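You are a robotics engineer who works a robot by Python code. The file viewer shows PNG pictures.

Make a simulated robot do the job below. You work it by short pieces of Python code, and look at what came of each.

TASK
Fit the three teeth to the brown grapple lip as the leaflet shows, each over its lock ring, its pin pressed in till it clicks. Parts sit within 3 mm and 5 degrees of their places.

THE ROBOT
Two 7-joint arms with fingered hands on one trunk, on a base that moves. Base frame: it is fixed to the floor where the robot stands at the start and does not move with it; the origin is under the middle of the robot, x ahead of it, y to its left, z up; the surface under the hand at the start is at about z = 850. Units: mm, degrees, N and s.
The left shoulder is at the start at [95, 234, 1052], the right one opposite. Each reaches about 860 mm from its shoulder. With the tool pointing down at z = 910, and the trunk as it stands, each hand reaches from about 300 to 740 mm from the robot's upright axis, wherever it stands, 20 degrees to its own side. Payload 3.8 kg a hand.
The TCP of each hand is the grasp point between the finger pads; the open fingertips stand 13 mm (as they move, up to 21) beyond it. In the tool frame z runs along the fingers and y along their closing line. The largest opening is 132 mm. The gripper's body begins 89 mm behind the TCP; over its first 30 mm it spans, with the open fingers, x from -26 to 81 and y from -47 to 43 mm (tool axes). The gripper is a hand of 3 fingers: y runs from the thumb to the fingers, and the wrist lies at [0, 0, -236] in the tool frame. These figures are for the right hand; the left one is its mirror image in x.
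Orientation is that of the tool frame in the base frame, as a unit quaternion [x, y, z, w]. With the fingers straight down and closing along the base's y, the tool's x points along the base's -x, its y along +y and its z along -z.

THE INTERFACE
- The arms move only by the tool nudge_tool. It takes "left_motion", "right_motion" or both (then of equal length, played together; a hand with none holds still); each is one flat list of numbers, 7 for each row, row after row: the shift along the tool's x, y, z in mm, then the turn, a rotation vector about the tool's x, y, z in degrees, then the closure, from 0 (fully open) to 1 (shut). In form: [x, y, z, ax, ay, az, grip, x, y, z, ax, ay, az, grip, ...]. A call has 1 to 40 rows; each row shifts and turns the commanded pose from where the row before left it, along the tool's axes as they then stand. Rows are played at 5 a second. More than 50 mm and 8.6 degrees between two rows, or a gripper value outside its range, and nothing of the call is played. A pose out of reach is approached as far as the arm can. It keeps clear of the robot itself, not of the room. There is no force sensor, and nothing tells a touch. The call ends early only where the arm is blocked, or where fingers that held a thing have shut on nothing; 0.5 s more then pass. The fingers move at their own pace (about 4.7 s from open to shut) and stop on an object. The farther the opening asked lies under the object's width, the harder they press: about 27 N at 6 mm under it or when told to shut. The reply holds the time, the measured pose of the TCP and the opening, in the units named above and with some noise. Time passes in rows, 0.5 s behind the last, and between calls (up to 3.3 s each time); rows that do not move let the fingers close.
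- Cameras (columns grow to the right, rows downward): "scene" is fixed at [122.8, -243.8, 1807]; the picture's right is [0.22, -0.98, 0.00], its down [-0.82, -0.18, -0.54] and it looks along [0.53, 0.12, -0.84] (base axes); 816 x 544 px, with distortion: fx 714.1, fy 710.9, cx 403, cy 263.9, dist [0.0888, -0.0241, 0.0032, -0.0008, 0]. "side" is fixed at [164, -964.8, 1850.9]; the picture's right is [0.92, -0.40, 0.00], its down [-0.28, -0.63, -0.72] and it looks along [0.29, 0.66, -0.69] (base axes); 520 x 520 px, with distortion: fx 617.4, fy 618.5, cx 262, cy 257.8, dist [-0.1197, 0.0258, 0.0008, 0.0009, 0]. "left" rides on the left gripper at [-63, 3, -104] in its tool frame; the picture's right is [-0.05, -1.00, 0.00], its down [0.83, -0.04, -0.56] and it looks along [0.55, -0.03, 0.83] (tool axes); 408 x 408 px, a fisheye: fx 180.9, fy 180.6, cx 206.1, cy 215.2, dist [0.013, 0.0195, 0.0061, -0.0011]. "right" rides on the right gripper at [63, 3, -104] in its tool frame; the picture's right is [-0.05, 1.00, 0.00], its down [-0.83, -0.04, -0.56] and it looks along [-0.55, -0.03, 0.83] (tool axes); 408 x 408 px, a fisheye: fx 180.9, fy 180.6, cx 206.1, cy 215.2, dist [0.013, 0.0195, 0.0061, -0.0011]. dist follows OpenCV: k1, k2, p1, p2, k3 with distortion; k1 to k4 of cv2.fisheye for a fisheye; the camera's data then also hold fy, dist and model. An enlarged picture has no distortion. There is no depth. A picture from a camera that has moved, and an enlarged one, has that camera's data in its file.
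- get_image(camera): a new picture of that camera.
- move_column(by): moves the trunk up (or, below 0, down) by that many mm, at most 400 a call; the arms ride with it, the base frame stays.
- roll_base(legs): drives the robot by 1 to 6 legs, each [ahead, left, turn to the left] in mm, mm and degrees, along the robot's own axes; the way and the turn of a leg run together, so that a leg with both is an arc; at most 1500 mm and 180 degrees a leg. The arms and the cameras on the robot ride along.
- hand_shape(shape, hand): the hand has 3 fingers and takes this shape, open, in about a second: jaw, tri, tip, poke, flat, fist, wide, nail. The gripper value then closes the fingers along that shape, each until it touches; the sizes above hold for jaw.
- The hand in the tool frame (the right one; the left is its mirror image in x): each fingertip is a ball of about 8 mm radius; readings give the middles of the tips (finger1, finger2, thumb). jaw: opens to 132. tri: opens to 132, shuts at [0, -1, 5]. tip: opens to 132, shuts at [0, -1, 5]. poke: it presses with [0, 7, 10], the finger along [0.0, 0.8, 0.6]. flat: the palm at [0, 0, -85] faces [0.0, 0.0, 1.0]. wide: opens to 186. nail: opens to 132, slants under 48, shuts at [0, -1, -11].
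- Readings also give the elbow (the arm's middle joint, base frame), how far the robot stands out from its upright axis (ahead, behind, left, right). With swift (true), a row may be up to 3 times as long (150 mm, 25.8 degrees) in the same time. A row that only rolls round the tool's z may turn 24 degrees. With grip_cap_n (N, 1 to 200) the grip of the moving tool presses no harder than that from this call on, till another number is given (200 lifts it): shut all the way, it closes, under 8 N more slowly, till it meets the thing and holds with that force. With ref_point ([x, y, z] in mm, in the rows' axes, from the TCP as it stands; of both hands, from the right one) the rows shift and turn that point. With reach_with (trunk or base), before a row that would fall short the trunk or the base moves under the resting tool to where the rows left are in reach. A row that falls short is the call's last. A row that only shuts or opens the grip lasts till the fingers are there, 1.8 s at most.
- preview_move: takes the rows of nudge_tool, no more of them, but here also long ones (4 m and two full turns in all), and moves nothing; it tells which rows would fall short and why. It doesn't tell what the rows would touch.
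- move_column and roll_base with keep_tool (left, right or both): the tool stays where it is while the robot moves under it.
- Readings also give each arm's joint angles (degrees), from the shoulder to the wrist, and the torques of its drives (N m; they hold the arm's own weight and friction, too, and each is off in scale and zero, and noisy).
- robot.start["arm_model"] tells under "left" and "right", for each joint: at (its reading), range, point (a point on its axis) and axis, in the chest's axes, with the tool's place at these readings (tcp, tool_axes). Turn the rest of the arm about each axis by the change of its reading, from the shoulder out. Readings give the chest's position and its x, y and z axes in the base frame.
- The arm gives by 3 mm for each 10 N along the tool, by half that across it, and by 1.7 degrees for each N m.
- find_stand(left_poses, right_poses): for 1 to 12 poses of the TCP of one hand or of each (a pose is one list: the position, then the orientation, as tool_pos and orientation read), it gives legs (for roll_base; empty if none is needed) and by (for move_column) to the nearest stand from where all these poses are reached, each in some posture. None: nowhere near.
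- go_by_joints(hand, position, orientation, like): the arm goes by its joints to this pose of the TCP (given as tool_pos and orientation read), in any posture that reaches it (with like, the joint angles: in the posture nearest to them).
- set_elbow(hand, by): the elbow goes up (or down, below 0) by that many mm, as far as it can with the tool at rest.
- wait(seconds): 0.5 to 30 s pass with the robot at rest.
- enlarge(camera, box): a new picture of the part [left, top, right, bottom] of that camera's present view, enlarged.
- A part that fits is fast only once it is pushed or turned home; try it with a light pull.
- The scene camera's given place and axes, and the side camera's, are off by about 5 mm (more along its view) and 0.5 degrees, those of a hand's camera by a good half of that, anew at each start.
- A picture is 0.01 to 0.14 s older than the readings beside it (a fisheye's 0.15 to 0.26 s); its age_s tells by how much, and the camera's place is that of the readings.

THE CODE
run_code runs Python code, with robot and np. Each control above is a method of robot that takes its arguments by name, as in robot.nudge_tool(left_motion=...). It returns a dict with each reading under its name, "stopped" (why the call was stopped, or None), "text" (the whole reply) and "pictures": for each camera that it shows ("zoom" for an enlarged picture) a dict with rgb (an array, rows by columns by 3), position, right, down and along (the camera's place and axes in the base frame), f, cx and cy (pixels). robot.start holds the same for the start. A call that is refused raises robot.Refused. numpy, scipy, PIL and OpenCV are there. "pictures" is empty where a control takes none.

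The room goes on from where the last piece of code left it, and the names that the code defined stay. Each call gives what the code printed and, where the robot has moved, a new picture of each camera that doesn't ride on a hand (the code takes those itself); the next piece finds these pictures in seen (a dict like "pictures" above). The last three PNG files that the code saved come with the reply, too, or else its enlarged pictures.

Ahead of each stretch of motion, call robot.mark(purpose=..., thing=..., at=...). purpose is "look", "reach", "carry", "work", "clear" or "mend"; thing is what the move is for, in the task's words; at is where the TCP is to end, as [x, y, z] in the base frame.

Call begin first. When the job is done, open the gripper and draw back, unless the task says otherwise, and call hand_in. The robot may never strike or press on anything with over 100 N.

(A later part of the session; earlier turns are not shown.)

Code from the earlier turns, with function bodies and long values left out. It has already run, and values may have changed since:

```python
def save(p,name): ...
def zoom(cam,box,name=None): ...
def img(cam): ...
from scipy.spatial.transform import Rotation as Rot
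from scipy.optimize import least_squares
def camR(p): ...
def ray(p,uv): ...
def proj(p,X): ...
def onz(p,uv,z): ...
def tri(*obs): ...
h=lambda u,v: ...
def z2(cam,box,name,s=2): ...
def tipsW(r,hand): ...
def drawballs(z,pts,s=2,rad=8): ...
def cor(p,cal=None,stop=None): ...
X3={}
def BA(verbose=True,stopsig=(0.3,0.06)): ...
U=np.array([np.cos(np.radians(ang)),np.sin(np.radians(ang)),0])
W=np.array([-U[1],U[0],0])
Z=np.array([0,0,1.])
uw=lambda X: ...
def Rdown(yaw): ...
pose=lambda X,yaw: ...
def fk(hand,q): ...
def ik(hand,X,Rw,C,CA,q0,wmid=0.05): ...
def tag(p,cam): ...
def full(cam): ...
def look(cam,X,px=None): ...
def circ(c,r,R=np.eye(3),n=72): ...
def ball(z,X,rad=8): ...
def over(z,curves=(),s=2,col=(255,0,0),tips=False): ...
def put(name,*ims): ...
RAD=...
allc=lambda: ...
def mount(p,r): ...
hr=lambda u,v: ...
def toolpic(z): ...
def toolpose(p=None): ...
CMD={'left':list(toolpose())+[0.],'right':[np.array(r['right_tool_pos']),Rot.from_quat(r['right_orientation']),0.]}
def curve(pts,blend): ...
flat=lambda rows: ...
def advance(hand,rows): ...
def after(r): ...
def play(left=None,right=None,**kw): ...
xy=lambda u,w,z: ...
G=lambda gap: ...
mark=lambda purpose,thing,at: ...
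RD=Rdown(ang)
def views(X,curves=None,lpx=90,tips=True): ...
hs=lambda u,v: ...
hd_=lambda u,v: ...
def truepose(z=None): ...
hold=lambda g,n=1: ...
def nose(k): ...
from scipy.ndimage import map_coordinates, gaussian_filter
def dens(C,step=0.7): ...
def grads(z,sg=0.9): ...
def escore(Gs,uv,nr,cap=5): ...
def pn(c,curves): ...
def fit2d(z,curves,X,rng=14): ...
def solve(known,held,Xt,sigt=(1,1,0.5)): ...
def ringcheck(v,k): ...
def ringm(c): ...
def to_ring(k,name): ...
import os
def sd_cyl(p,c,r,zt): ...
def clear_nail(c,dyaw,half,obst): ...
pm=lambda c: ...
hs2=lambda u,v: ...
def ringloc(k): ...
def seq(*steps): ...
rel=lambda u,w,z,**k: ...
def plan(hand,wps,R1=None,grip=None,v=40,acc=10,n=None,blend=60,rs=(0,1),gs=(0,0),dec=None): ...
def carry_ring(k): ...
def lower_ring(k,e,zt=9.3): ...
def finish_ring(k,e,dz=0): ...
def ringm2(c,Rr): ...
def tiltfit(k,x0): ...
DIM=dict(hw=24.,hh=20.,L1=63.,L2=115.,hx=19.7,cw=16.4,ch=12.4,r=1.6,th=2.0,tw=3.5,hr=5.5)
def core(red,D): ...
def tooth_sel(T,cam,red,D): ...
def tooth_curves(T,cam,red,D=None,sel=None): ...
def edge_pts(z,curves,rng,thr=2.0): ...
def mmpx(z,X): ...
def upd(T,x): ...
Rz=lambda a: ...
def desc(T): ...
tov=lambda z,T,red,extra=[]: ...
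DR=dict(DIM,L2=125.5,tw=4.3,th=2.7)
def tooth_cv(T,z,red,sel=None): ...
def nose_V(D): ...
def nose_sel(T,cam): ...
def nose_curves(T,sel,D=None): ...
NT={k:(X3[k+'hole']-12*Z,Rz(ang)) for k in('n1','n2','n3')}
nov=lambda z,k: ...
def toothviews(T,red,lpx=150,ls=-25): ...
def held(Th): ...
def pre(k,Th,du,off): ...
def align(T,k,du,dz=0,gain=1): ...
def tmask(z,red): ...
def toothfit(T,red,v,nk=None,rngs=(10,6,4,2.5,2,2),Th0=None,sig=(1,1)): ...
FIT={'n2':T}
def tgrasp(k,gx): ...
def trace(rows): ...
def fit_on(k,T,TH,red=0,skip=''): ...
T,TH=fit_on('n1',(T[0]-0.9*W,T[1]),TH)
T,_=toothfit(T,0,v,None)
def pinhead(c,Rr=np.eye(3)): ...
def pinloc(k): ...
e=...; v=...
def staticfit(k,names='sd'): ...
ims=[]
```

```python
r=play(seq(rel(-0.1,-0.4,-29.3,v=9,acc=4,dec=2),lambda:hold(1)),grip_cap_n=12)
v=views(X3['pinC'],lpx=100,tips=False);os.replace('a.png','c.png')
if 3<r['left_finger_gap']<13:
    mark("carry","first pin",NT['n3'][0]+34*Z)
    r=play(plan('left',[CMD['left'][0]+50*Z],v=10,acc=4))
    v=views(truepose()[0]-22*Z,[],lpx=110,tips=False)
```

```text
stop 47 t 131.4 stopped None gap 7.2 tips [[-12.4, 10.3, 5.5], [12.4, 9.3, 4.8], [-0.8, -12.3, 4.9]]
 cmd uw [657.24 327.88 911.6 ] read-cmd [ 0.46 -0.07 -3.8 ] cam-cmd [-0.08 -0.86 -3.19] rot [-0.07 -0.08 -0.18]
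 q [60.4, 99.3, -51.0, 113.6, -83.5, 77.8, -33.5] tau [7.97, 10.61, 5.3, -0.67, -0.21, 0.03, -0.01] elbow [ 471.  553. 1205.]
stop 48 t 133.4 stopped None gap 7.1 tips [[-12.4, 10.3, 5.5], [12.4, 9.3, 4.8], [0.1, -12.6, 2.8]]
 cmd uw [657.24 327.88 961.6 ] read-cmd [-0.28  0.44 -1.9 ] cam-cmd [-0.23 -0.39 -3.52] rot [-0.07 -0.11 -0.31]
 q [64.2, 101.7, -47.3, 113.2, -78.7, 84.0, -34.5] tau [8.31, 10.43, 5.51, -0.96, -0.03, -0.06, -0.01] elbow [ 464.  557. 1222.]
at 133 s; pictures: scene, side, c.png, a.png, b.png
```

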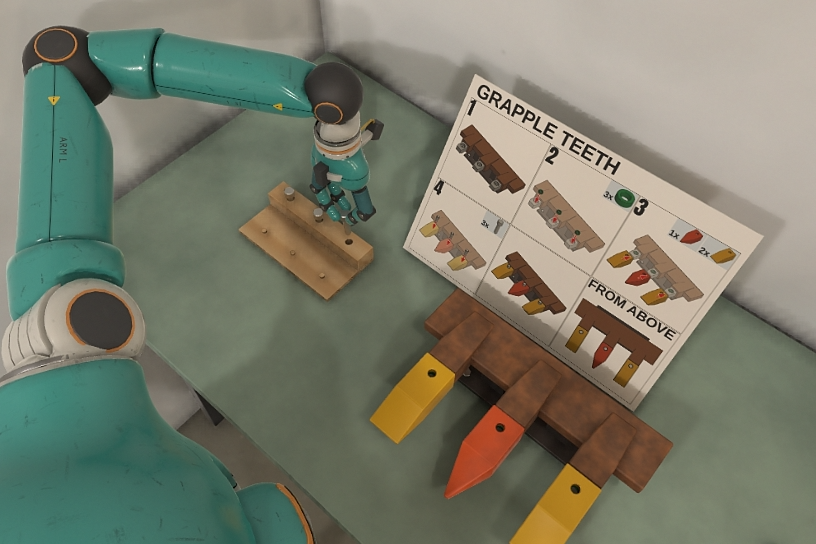

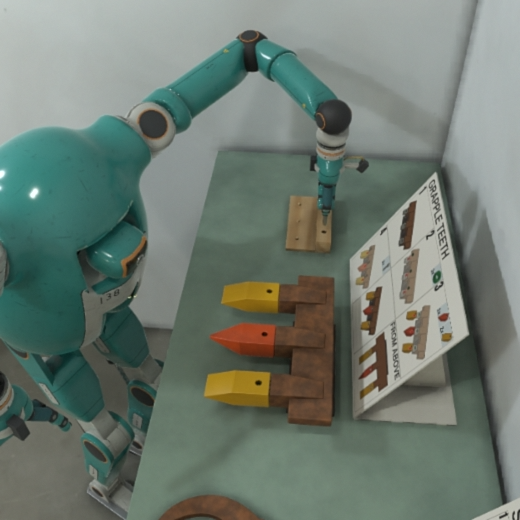

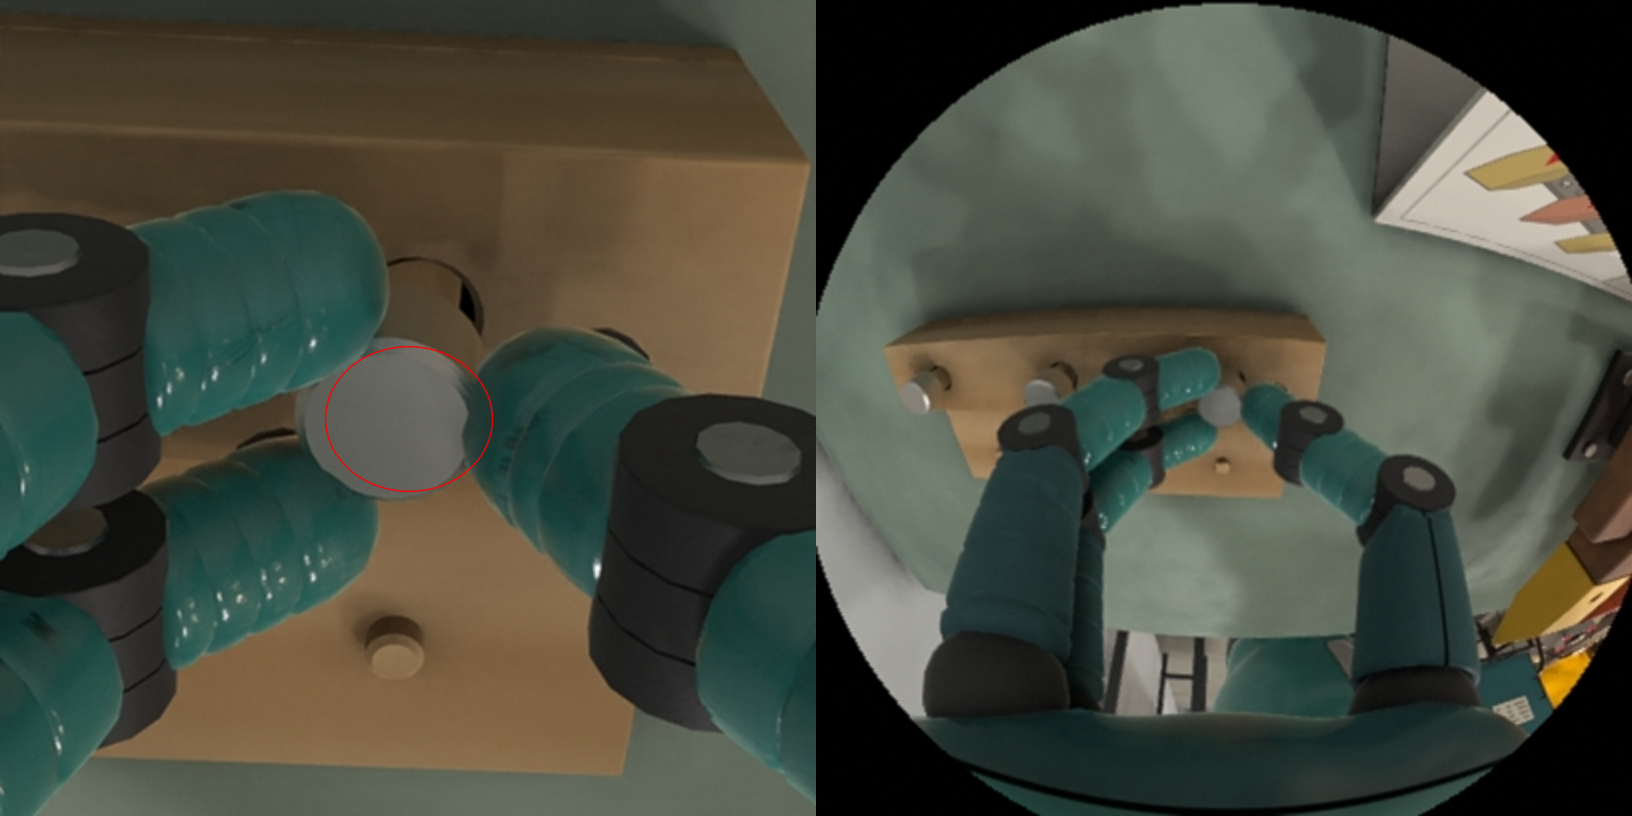

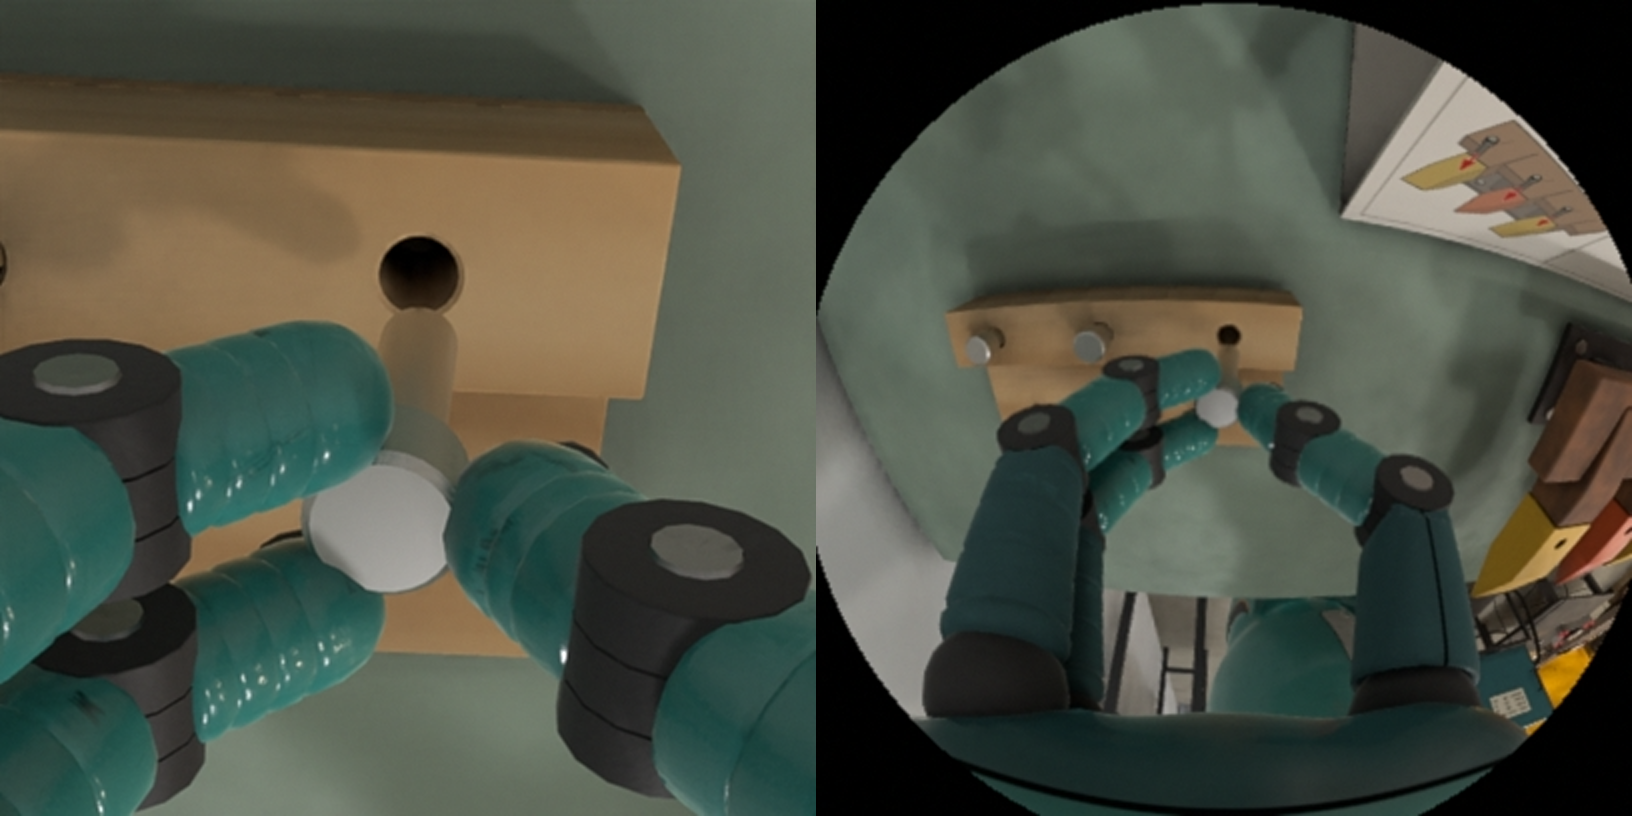

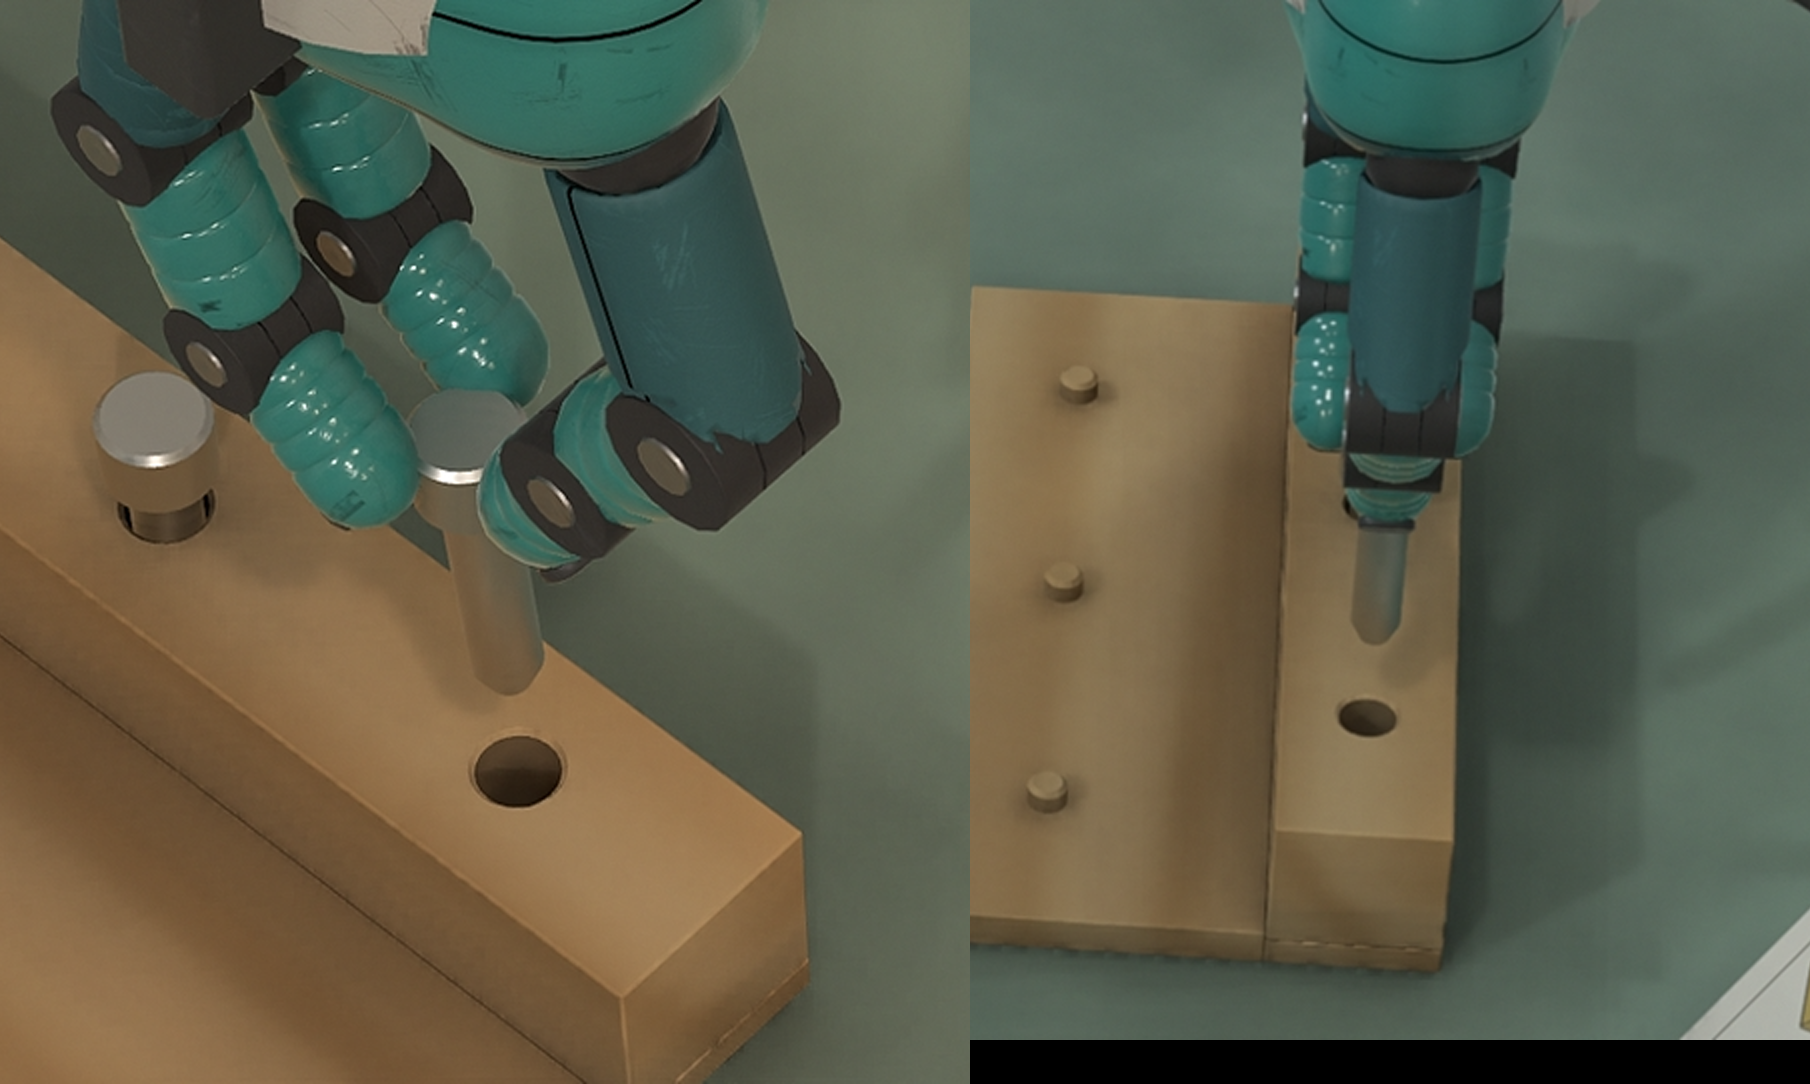

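```python
import inspect
p,R=truepose();print(uw(p),R.as_quat())
Xc=p-22*Z
vp={'l':look('left',Xc,110),'s':look('scene',Xc),'d':look('side',Xc)}
for k in vp: print(k,vp[k]['rgb'].shape,mmpx(vp[k],Xc),uw(cor(vp[k])['position']))
put('a.png',over(vp['l'],[],s=2,tips=True))
put('b.png',over(vp['s'],[],tips=True)[:,330:1300],over(vp['d'],[],tips=True)[:,100:940])
```

```text
[657.01 327.49 958.08] [ 0.25  0.97 -0.    0.  ]
l (408, 408, 3) 0.21861415625639763 [ 715.97  329.17 1056.96]
s (542, 816, 3) 0.25275050054047654 [ 229.28 -151.52 1799.03]
d (520, 520, 3) 0.3864448772030661 [ 611.99 -765.97 1851.47]
at 133 s; pictures: a.png, b.png
```

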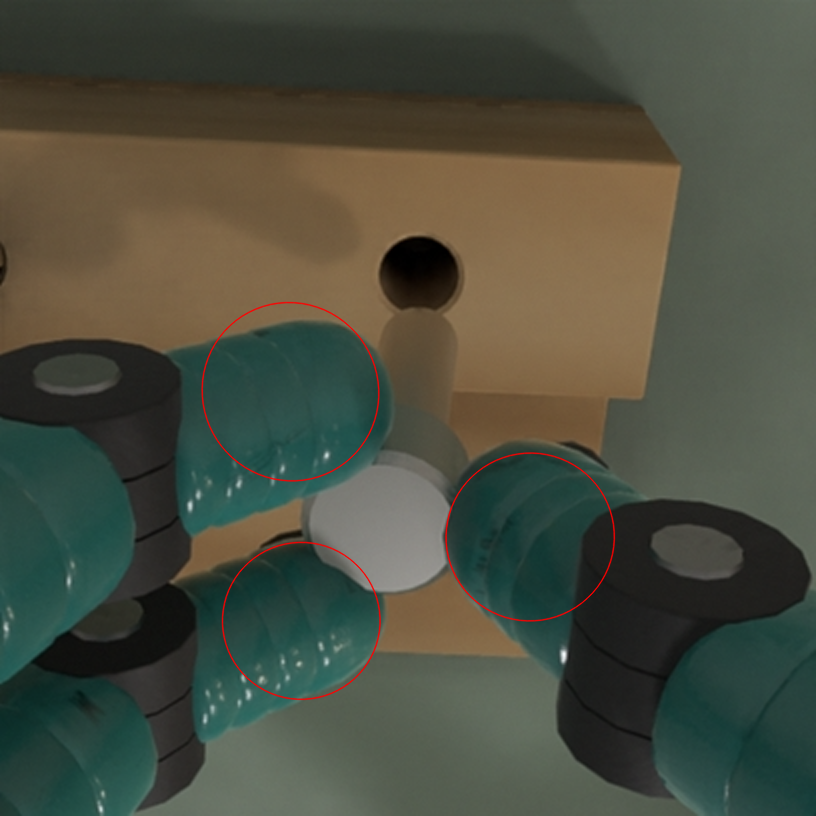

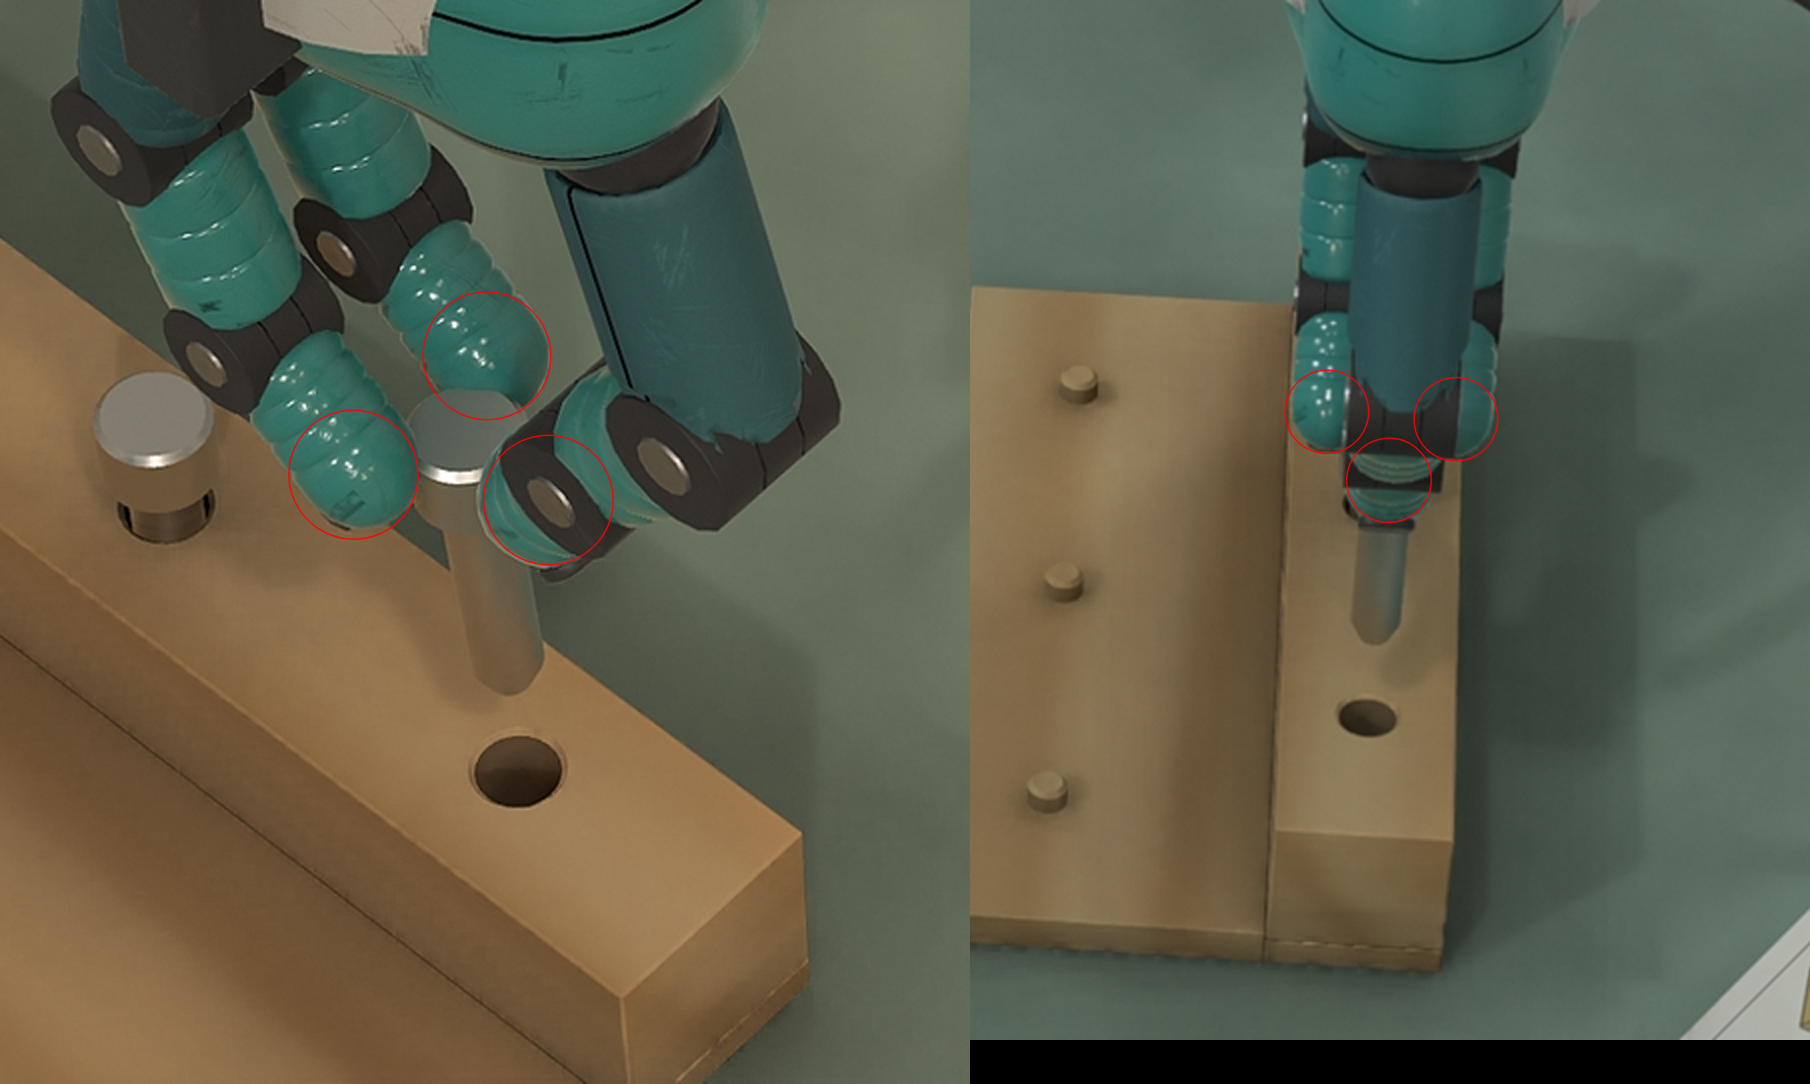

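```python
PL=[44.,48.,3.]
def axR(a):
    a=a/np.linalg.norm(a);v=np.cross(Z,a);s=np.linalg.norm(v)
    return Rot.from_rotvec(v/s*np.arcsin(s) if s>1e-9 else np.zeros(3)).as_matrix()
def sil(c,a,t0,t1,r,cam,n=20):
    m=c-a*(t0+t1)/2;d=m-cam;d-=a*(d@a);D=np.linalg.norm(d);d/=D;e=np.cross(a,d);k=r/D
    return [np.array([c-a*t+r*(sg*e*np.sqrt(1-k*k)-d*k) for t in np.linspace(t0,t1,n)]) for sg in(1,-1)]
def pincv(c,a,z):
    Rr=axR(a);cam=cor(z)['position']
    return [circ(c,7,Rr,48),circ(c-a,8,Rr,48),circ(c-12*a,8,Rr,48),circ(c-PL[0]*a,5,Rr,36),circ(c-PL[1]*a,PL[2],Rr,24)]+sil(c,a,1,12,8,cam)+sil(c,a,12,PL[0],5,cam)
def axv(x): a=Z+U*x[0]+W*x[1];return a/np.linalg.norm(a)
def rayaxis(z,uv,c,a):
    o,d=ray(cor(z),uv);n=np.cross(a,d);n/=np.linalg.norm(n);return abs((o-c)@n)
# hole in rack to correct left stop pose
hc=X3['pinC'].copy();hc[2]=887.1
uvh=fit2d(vp['l'],[circ(hc,5.5)],hc,8);print(uvh,proj(cor(vp['l']),hc))
obsS=[(vp['l'],h(456,345)),(vp['l'],h(449,415)),(vp['l'],h(382,345)),
 (vp['s'],h(774,540)),(vp['s'],h(800,665)),(vp['s'],h(859,575)),(vp['s'],h(874,652)),
 (vp['d'],h(1356-870,535)),(vp['d'],h(1351-870,620)),(vp['d'],h(1407-870,540)),(vp['d'],h(1401-870,620))]
obsC=[(vp['l'],h(380,527)),(vp['s'],h(795,430))]
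def f(x):
    c=x[:3];a=axv(x[3:5]);o=[rayaxis(z,uv,c,a)-5 for z,uv in obsS]
    for z,uv in obsC: o+=list((proj(cor(z),c)[0]-uv)*mmpx(z,c))
    return np.array(o)
s=least_squares(f,np.r_[p-2*Z,0,0]);c=s.x[:3];a=axv(s.x[3:5]);print(uw(c),np.degrees(s.x[3:5]),f(s.x))
def showpin(v,c,a,extra=[]):
    ims=[]
    for k in 'lsd':
        if k not in v: continue
        z=v[k];im=over(z,pincv(c,a,z)+extra,s=3);u0,v0=(proj(cor(z),c-24*a)[0]*3).astype(int)
        ims.append(im[max(0,v0-450):v0+450,max(0,u0-280):u0+280])
    put('a.png',*ims)
showpin(vp,c,a,[circ(hc,5.5)])
```

```text
[208.83 137.24] [[207.23 137.84]]
[657.28 330.21 957.6 ] [0.22 4.88] [-0.34  0.09 -0.57  0.14 -0.15 -0.38 -0.21  0.1  -0.45 -0.22  0.13 -0.25  0.28  0.09  0.24]
at 133 s; pictures: a.png
```

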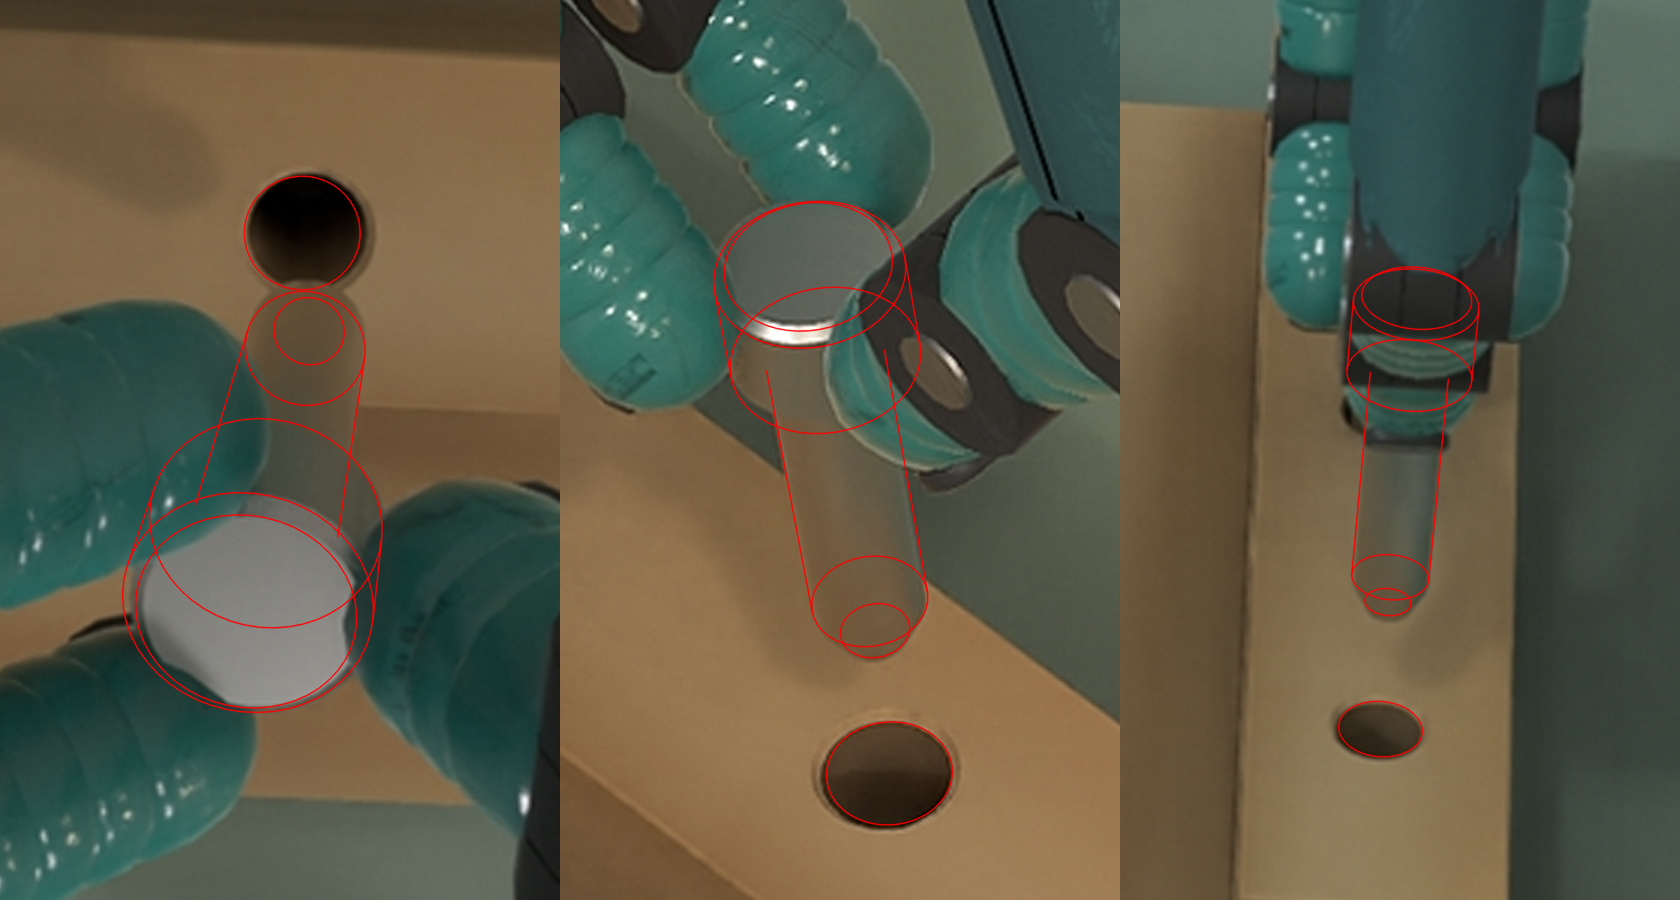

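```python
p,R=truepose();Rc=CMD['left'][1]
PIN={'c':R.inv().apply(c-p),'a':R.inv().apply(a)};print(PIN, 'true vs cmd rot',np.degrees((R*Rc.inv()).as_rotvec())@np.array([U,W,Z]).T)
tl=[R.inv().apply(X-p) for X in tipsW(full('left')['reading'],'left')];print(tl)
RP=Rot.from_matrix(axR(a)).inv()*Rc
zs=staticfit('n3');T=FIT['n3'];tipc=T[0]+T[1]@[-DIM['L2'],0,0];print('tooth tip',uw(tipc))
for k in('n1','n2'):
    T_=FIT[k];print(k,uw(T_[0]+T_[1]@[-DIM['L2'],0,0]))
put('a.png',over(full('scene')));put('b.png',over(zs[0])[:,200:1400],over(zs[1])[:,100:940])
ball1=RP.apply(tl[0]);print(uw(ball1))
pc=tipc-8*U-ball1;print('contact TCP',uw(pc))
rows=plan('left',[xy(640,290,1022),xy(455,-75,1022),xy(uw(pc)[0]-16,uw(pc)[1],990),pc-12*U+2.5*Z],RP,None,v=45,acc=10,dec=4.5,blend=70)
print(len(rows));print(robot.preview_move(left_motion=flat(rows))['text']);trace(rows)
```

```text
{'c': array([-0.26,  2.72,  0.48]), 'a': array([-0.01,  0.08, -1.  ])} true vs cmd rot [-0.07 -0.11 -0.31]
[array([-12.35,  11.12,   3.87]), array([12.45, 10.13,  3.19]), array([  0.15, -11.78,   1.18])]
n3 mouth-nose [19.3  -0.44  0.3 ] angles [-0.55 -1.59 -0.  ] hole-nose [-0.66 -0.25 19.57]
tooth tip [ 454.96 -147.98  924.24]
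n1 [455.51  71.87 925.73]
n2 [455.54 -37.74 925.84]
[12.37 11.41 -2.87]
contact TCP [ 434.59 -159.39  927.11]
21
every row is in reach
left fingertips at the last pose, as now bent (base frame): [[306.0, -342.0, 922.0], [285.0, -330.0, 922.0], [285.0, -355.0, 923.0]]
[656. 324. 967.] [652. 316. 981.] [ 644.  300. 1000.] [ 630.  271. 1016.] [ 611.  232. 1022.] [ 591.  193. 1022.] [ 571.  154. 1022.] [ 551.  115. 1022.] [ 532.   76. 1022.] [ 512.   37. 1022.] [ 492.   -2. 1022.] [ 473.  -40. 1021.] [ 456.  -74. 1017.] [ 443. -104. 1010.] [ 432. -130. 1000.] [ 424. -148.  986.] [ 421. -158.  968.] [ 421. -159.  952.] [ 422. -159.  940.] [ 422. -159.  933.] [ 423. -159.  930.]
at 133 s; pictures: scene, side, a.png
```

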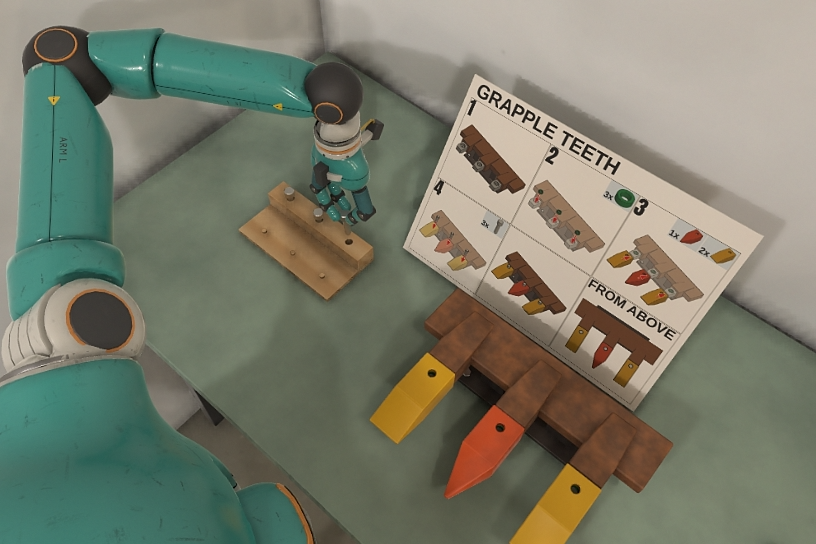

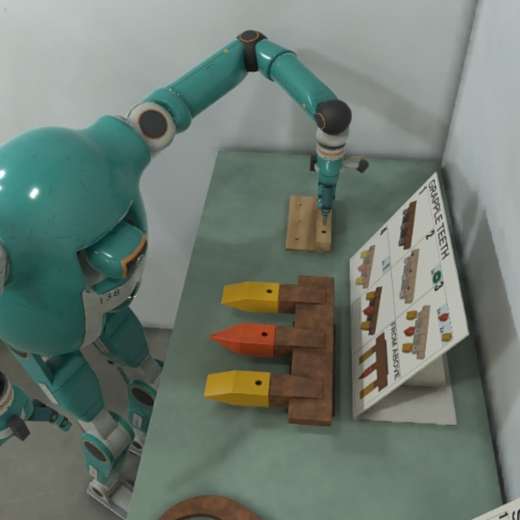

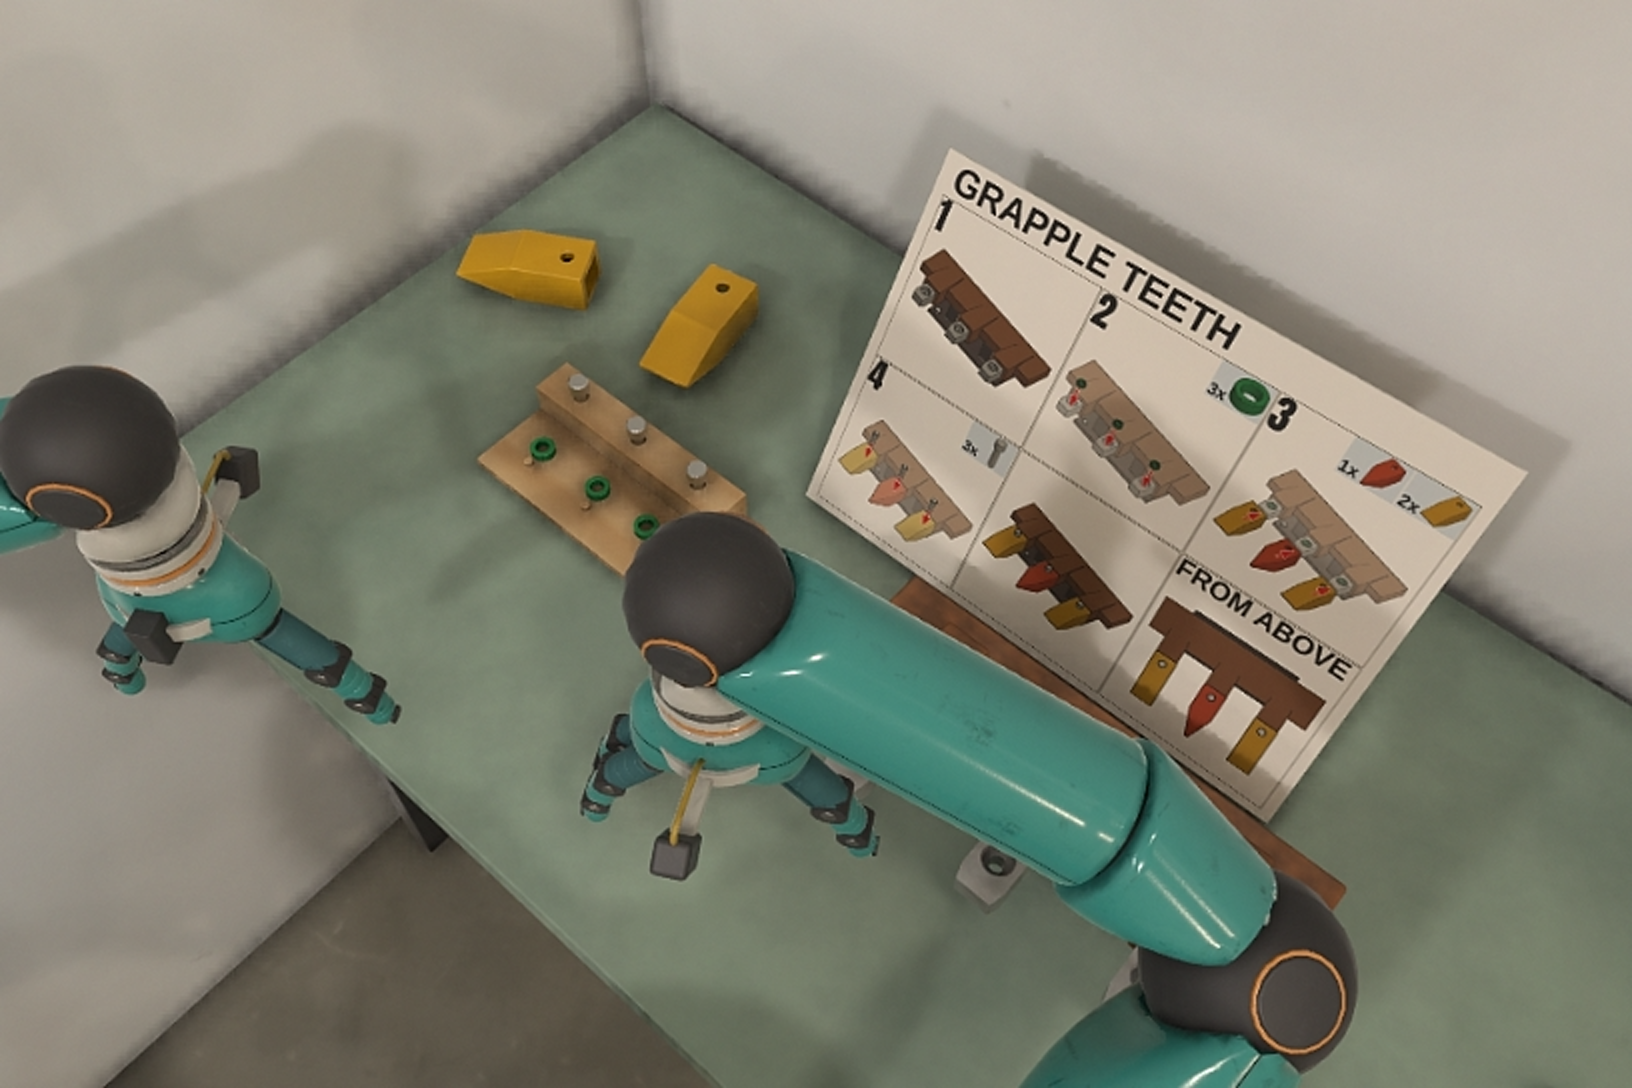

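```python
mark('reach','right yellow tooth',pc)
r=play(np.vstack([rows,hold(1)]))
p,R=truepose();print(uw(p),uw(p-CMD['left'][0]))
tw=tipsW(full('left')['reading'],'left');print([uw(t) for t in tw])
zl=look('left',tipc,130);zd=look('side',tipc)
put('a.png',over(zl,[circ(tipc,1)],tips=True),over(zd,[circ(tipc,1)],tips=True))
```

```text
stop 49 t 138.3 stopped None gap 7.1 tips [[-12.4, 10.3, 5.5], [12.4, 9.3, 4.8], [-0.1, -10.9, 3.5]]
 cmd uw [ 422.59 -159.39  929.61] read-cmd [-0.78 -1.17 -2.91] cam-cmd [-2.37 -0.85 -3.09] rot [-0.27 -0.1  -0.16]
 q [109.1, 13.4, -75.0, 82.6, -86.9, 92.8, 25.9] tau [15.14, 5.56, 5.47, 0.26, -0.02, -0.04, -0.02] elbow [ 523.  100. 1170.]
[ 420.22 -160.24  926.52] [-2.37 -0.85 -3.09]
[array([ 434.27, -149.9 ,  922.09]), array([ 409.46, -150.86,  922.61]), array([ 421.89, -171.15,  922.34])]
at 138 s; pictures: scene, side, a.png
```

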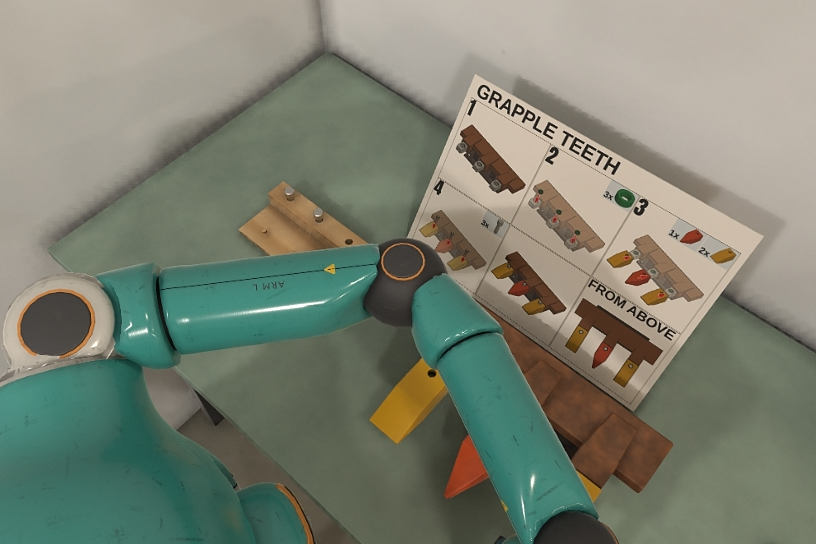

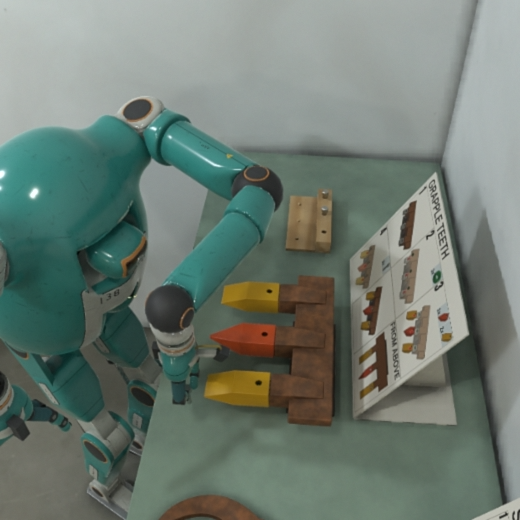

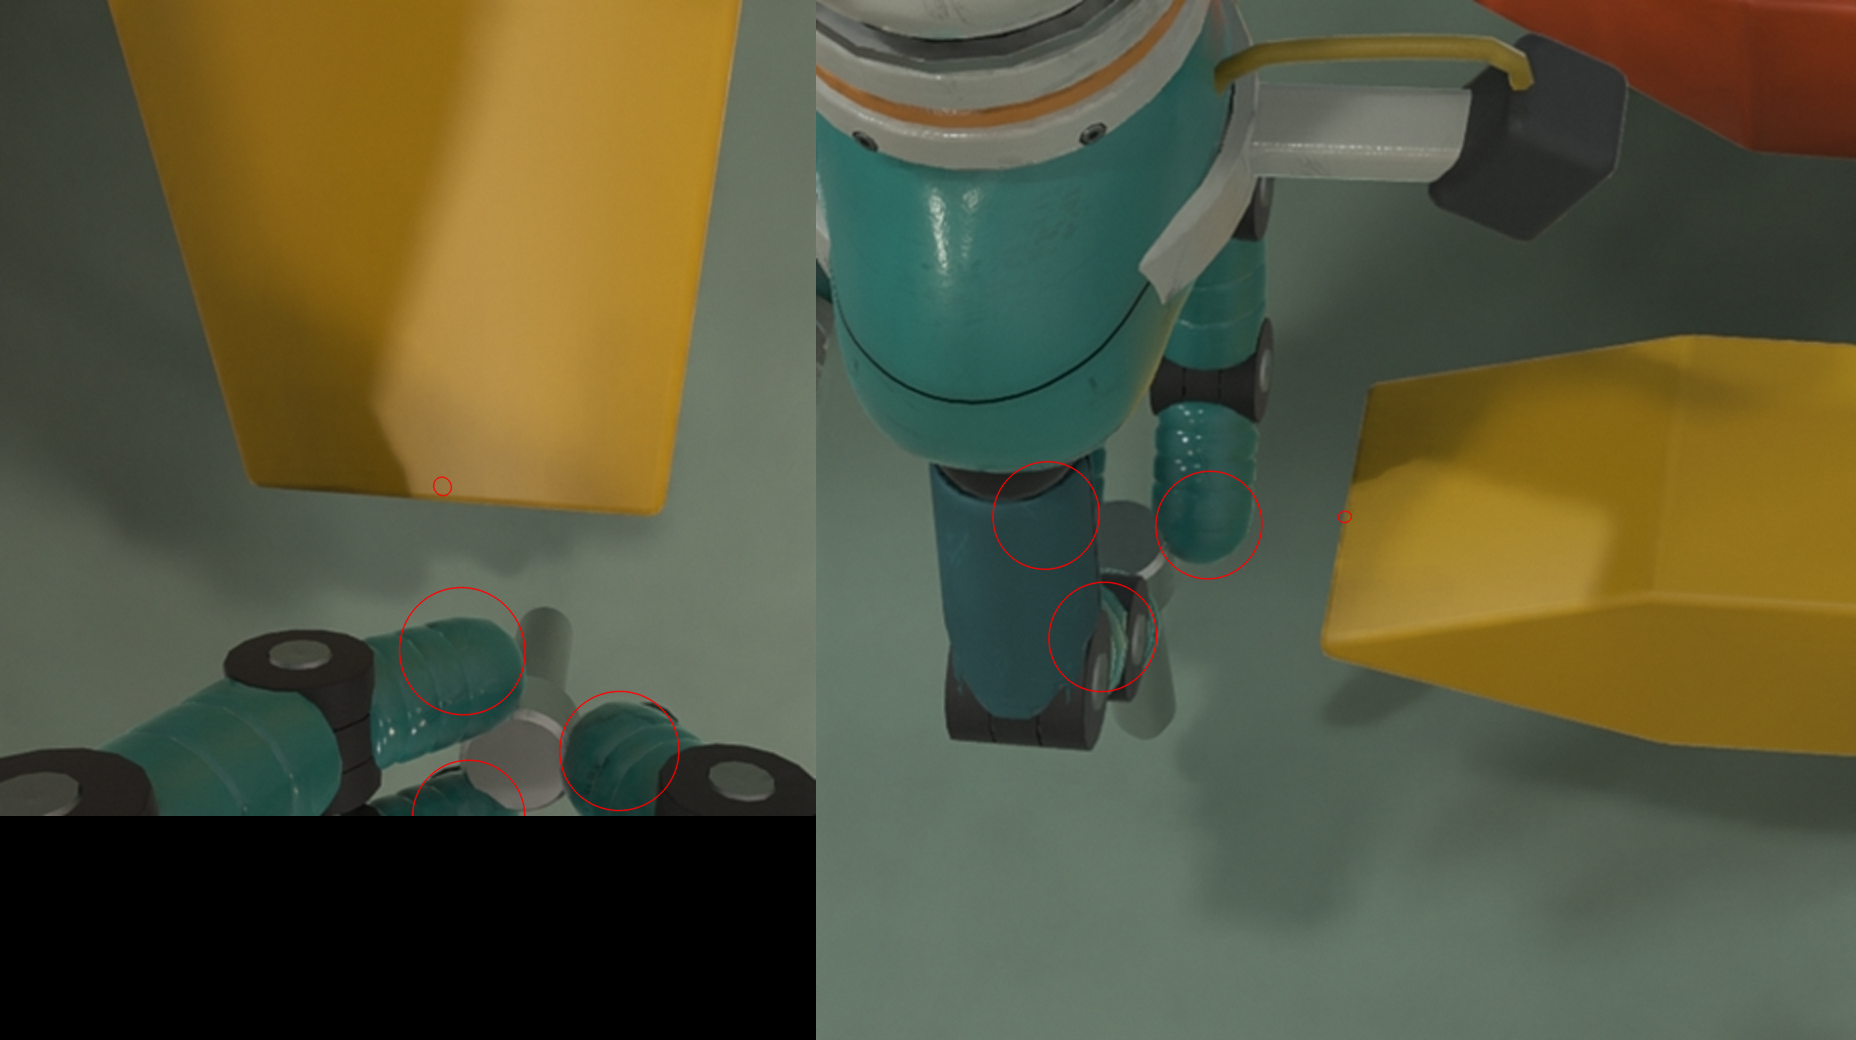

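```python
mark('work','right yellow tooth',CMD['left'][0]+xy(18,1.5,2.2))
r=play(seq(rel(13.5,1.5,-0.3,v=6,acc=4,dec=2),rel(4.5,0,2.5,v=1.3,acc=1.3),lambda:hold(1)))
p,R=truepose();print(uw(p),uw(p-CMD['left'][0]))
zl=look('left',tipc,130);zd2=look('side',tipc);zs=staticfit('n3','d')
put('a.png',over(zl,[circ(tipc,1)],tips=True),over(zd2,[circ(tipc,1)],tips=True));put('b.png',over(zs[0]))
```

```text
stop 50 t 140.5 stopped None gap 7.1 tips [[-12.4, 10.3, 5.5], [12.4, 9.3, 4.8], [-0.1, -10.9, 3.5]]
 cmd uw [ 440.59 -157.89  931.81] read-cmd [-3.13 -1.39 -2.61] cam-cmd [-4.12  0.39 -2.43] rot [-0.33  0.14 -0.11]
 q [108.8, 14.7, -74.9, 81.4, -86.8, 92.9, 23.3] tau [17.04, 7.84, 5.38, -1.58, -1.17, 0.57, -0.1] elbow [ 526.  108. 1166.]
[ 436.47 -157.5   929.38] [-4.12  0.39 -2.43]
n3 mouth-nose [19.79 -2.61  3.43] angles [-0.35 -2.76 -0.87] hole-nose [-0.57 -2.18 22.29]
at 141 s; pictures: scene, side, a.png, b.png
```

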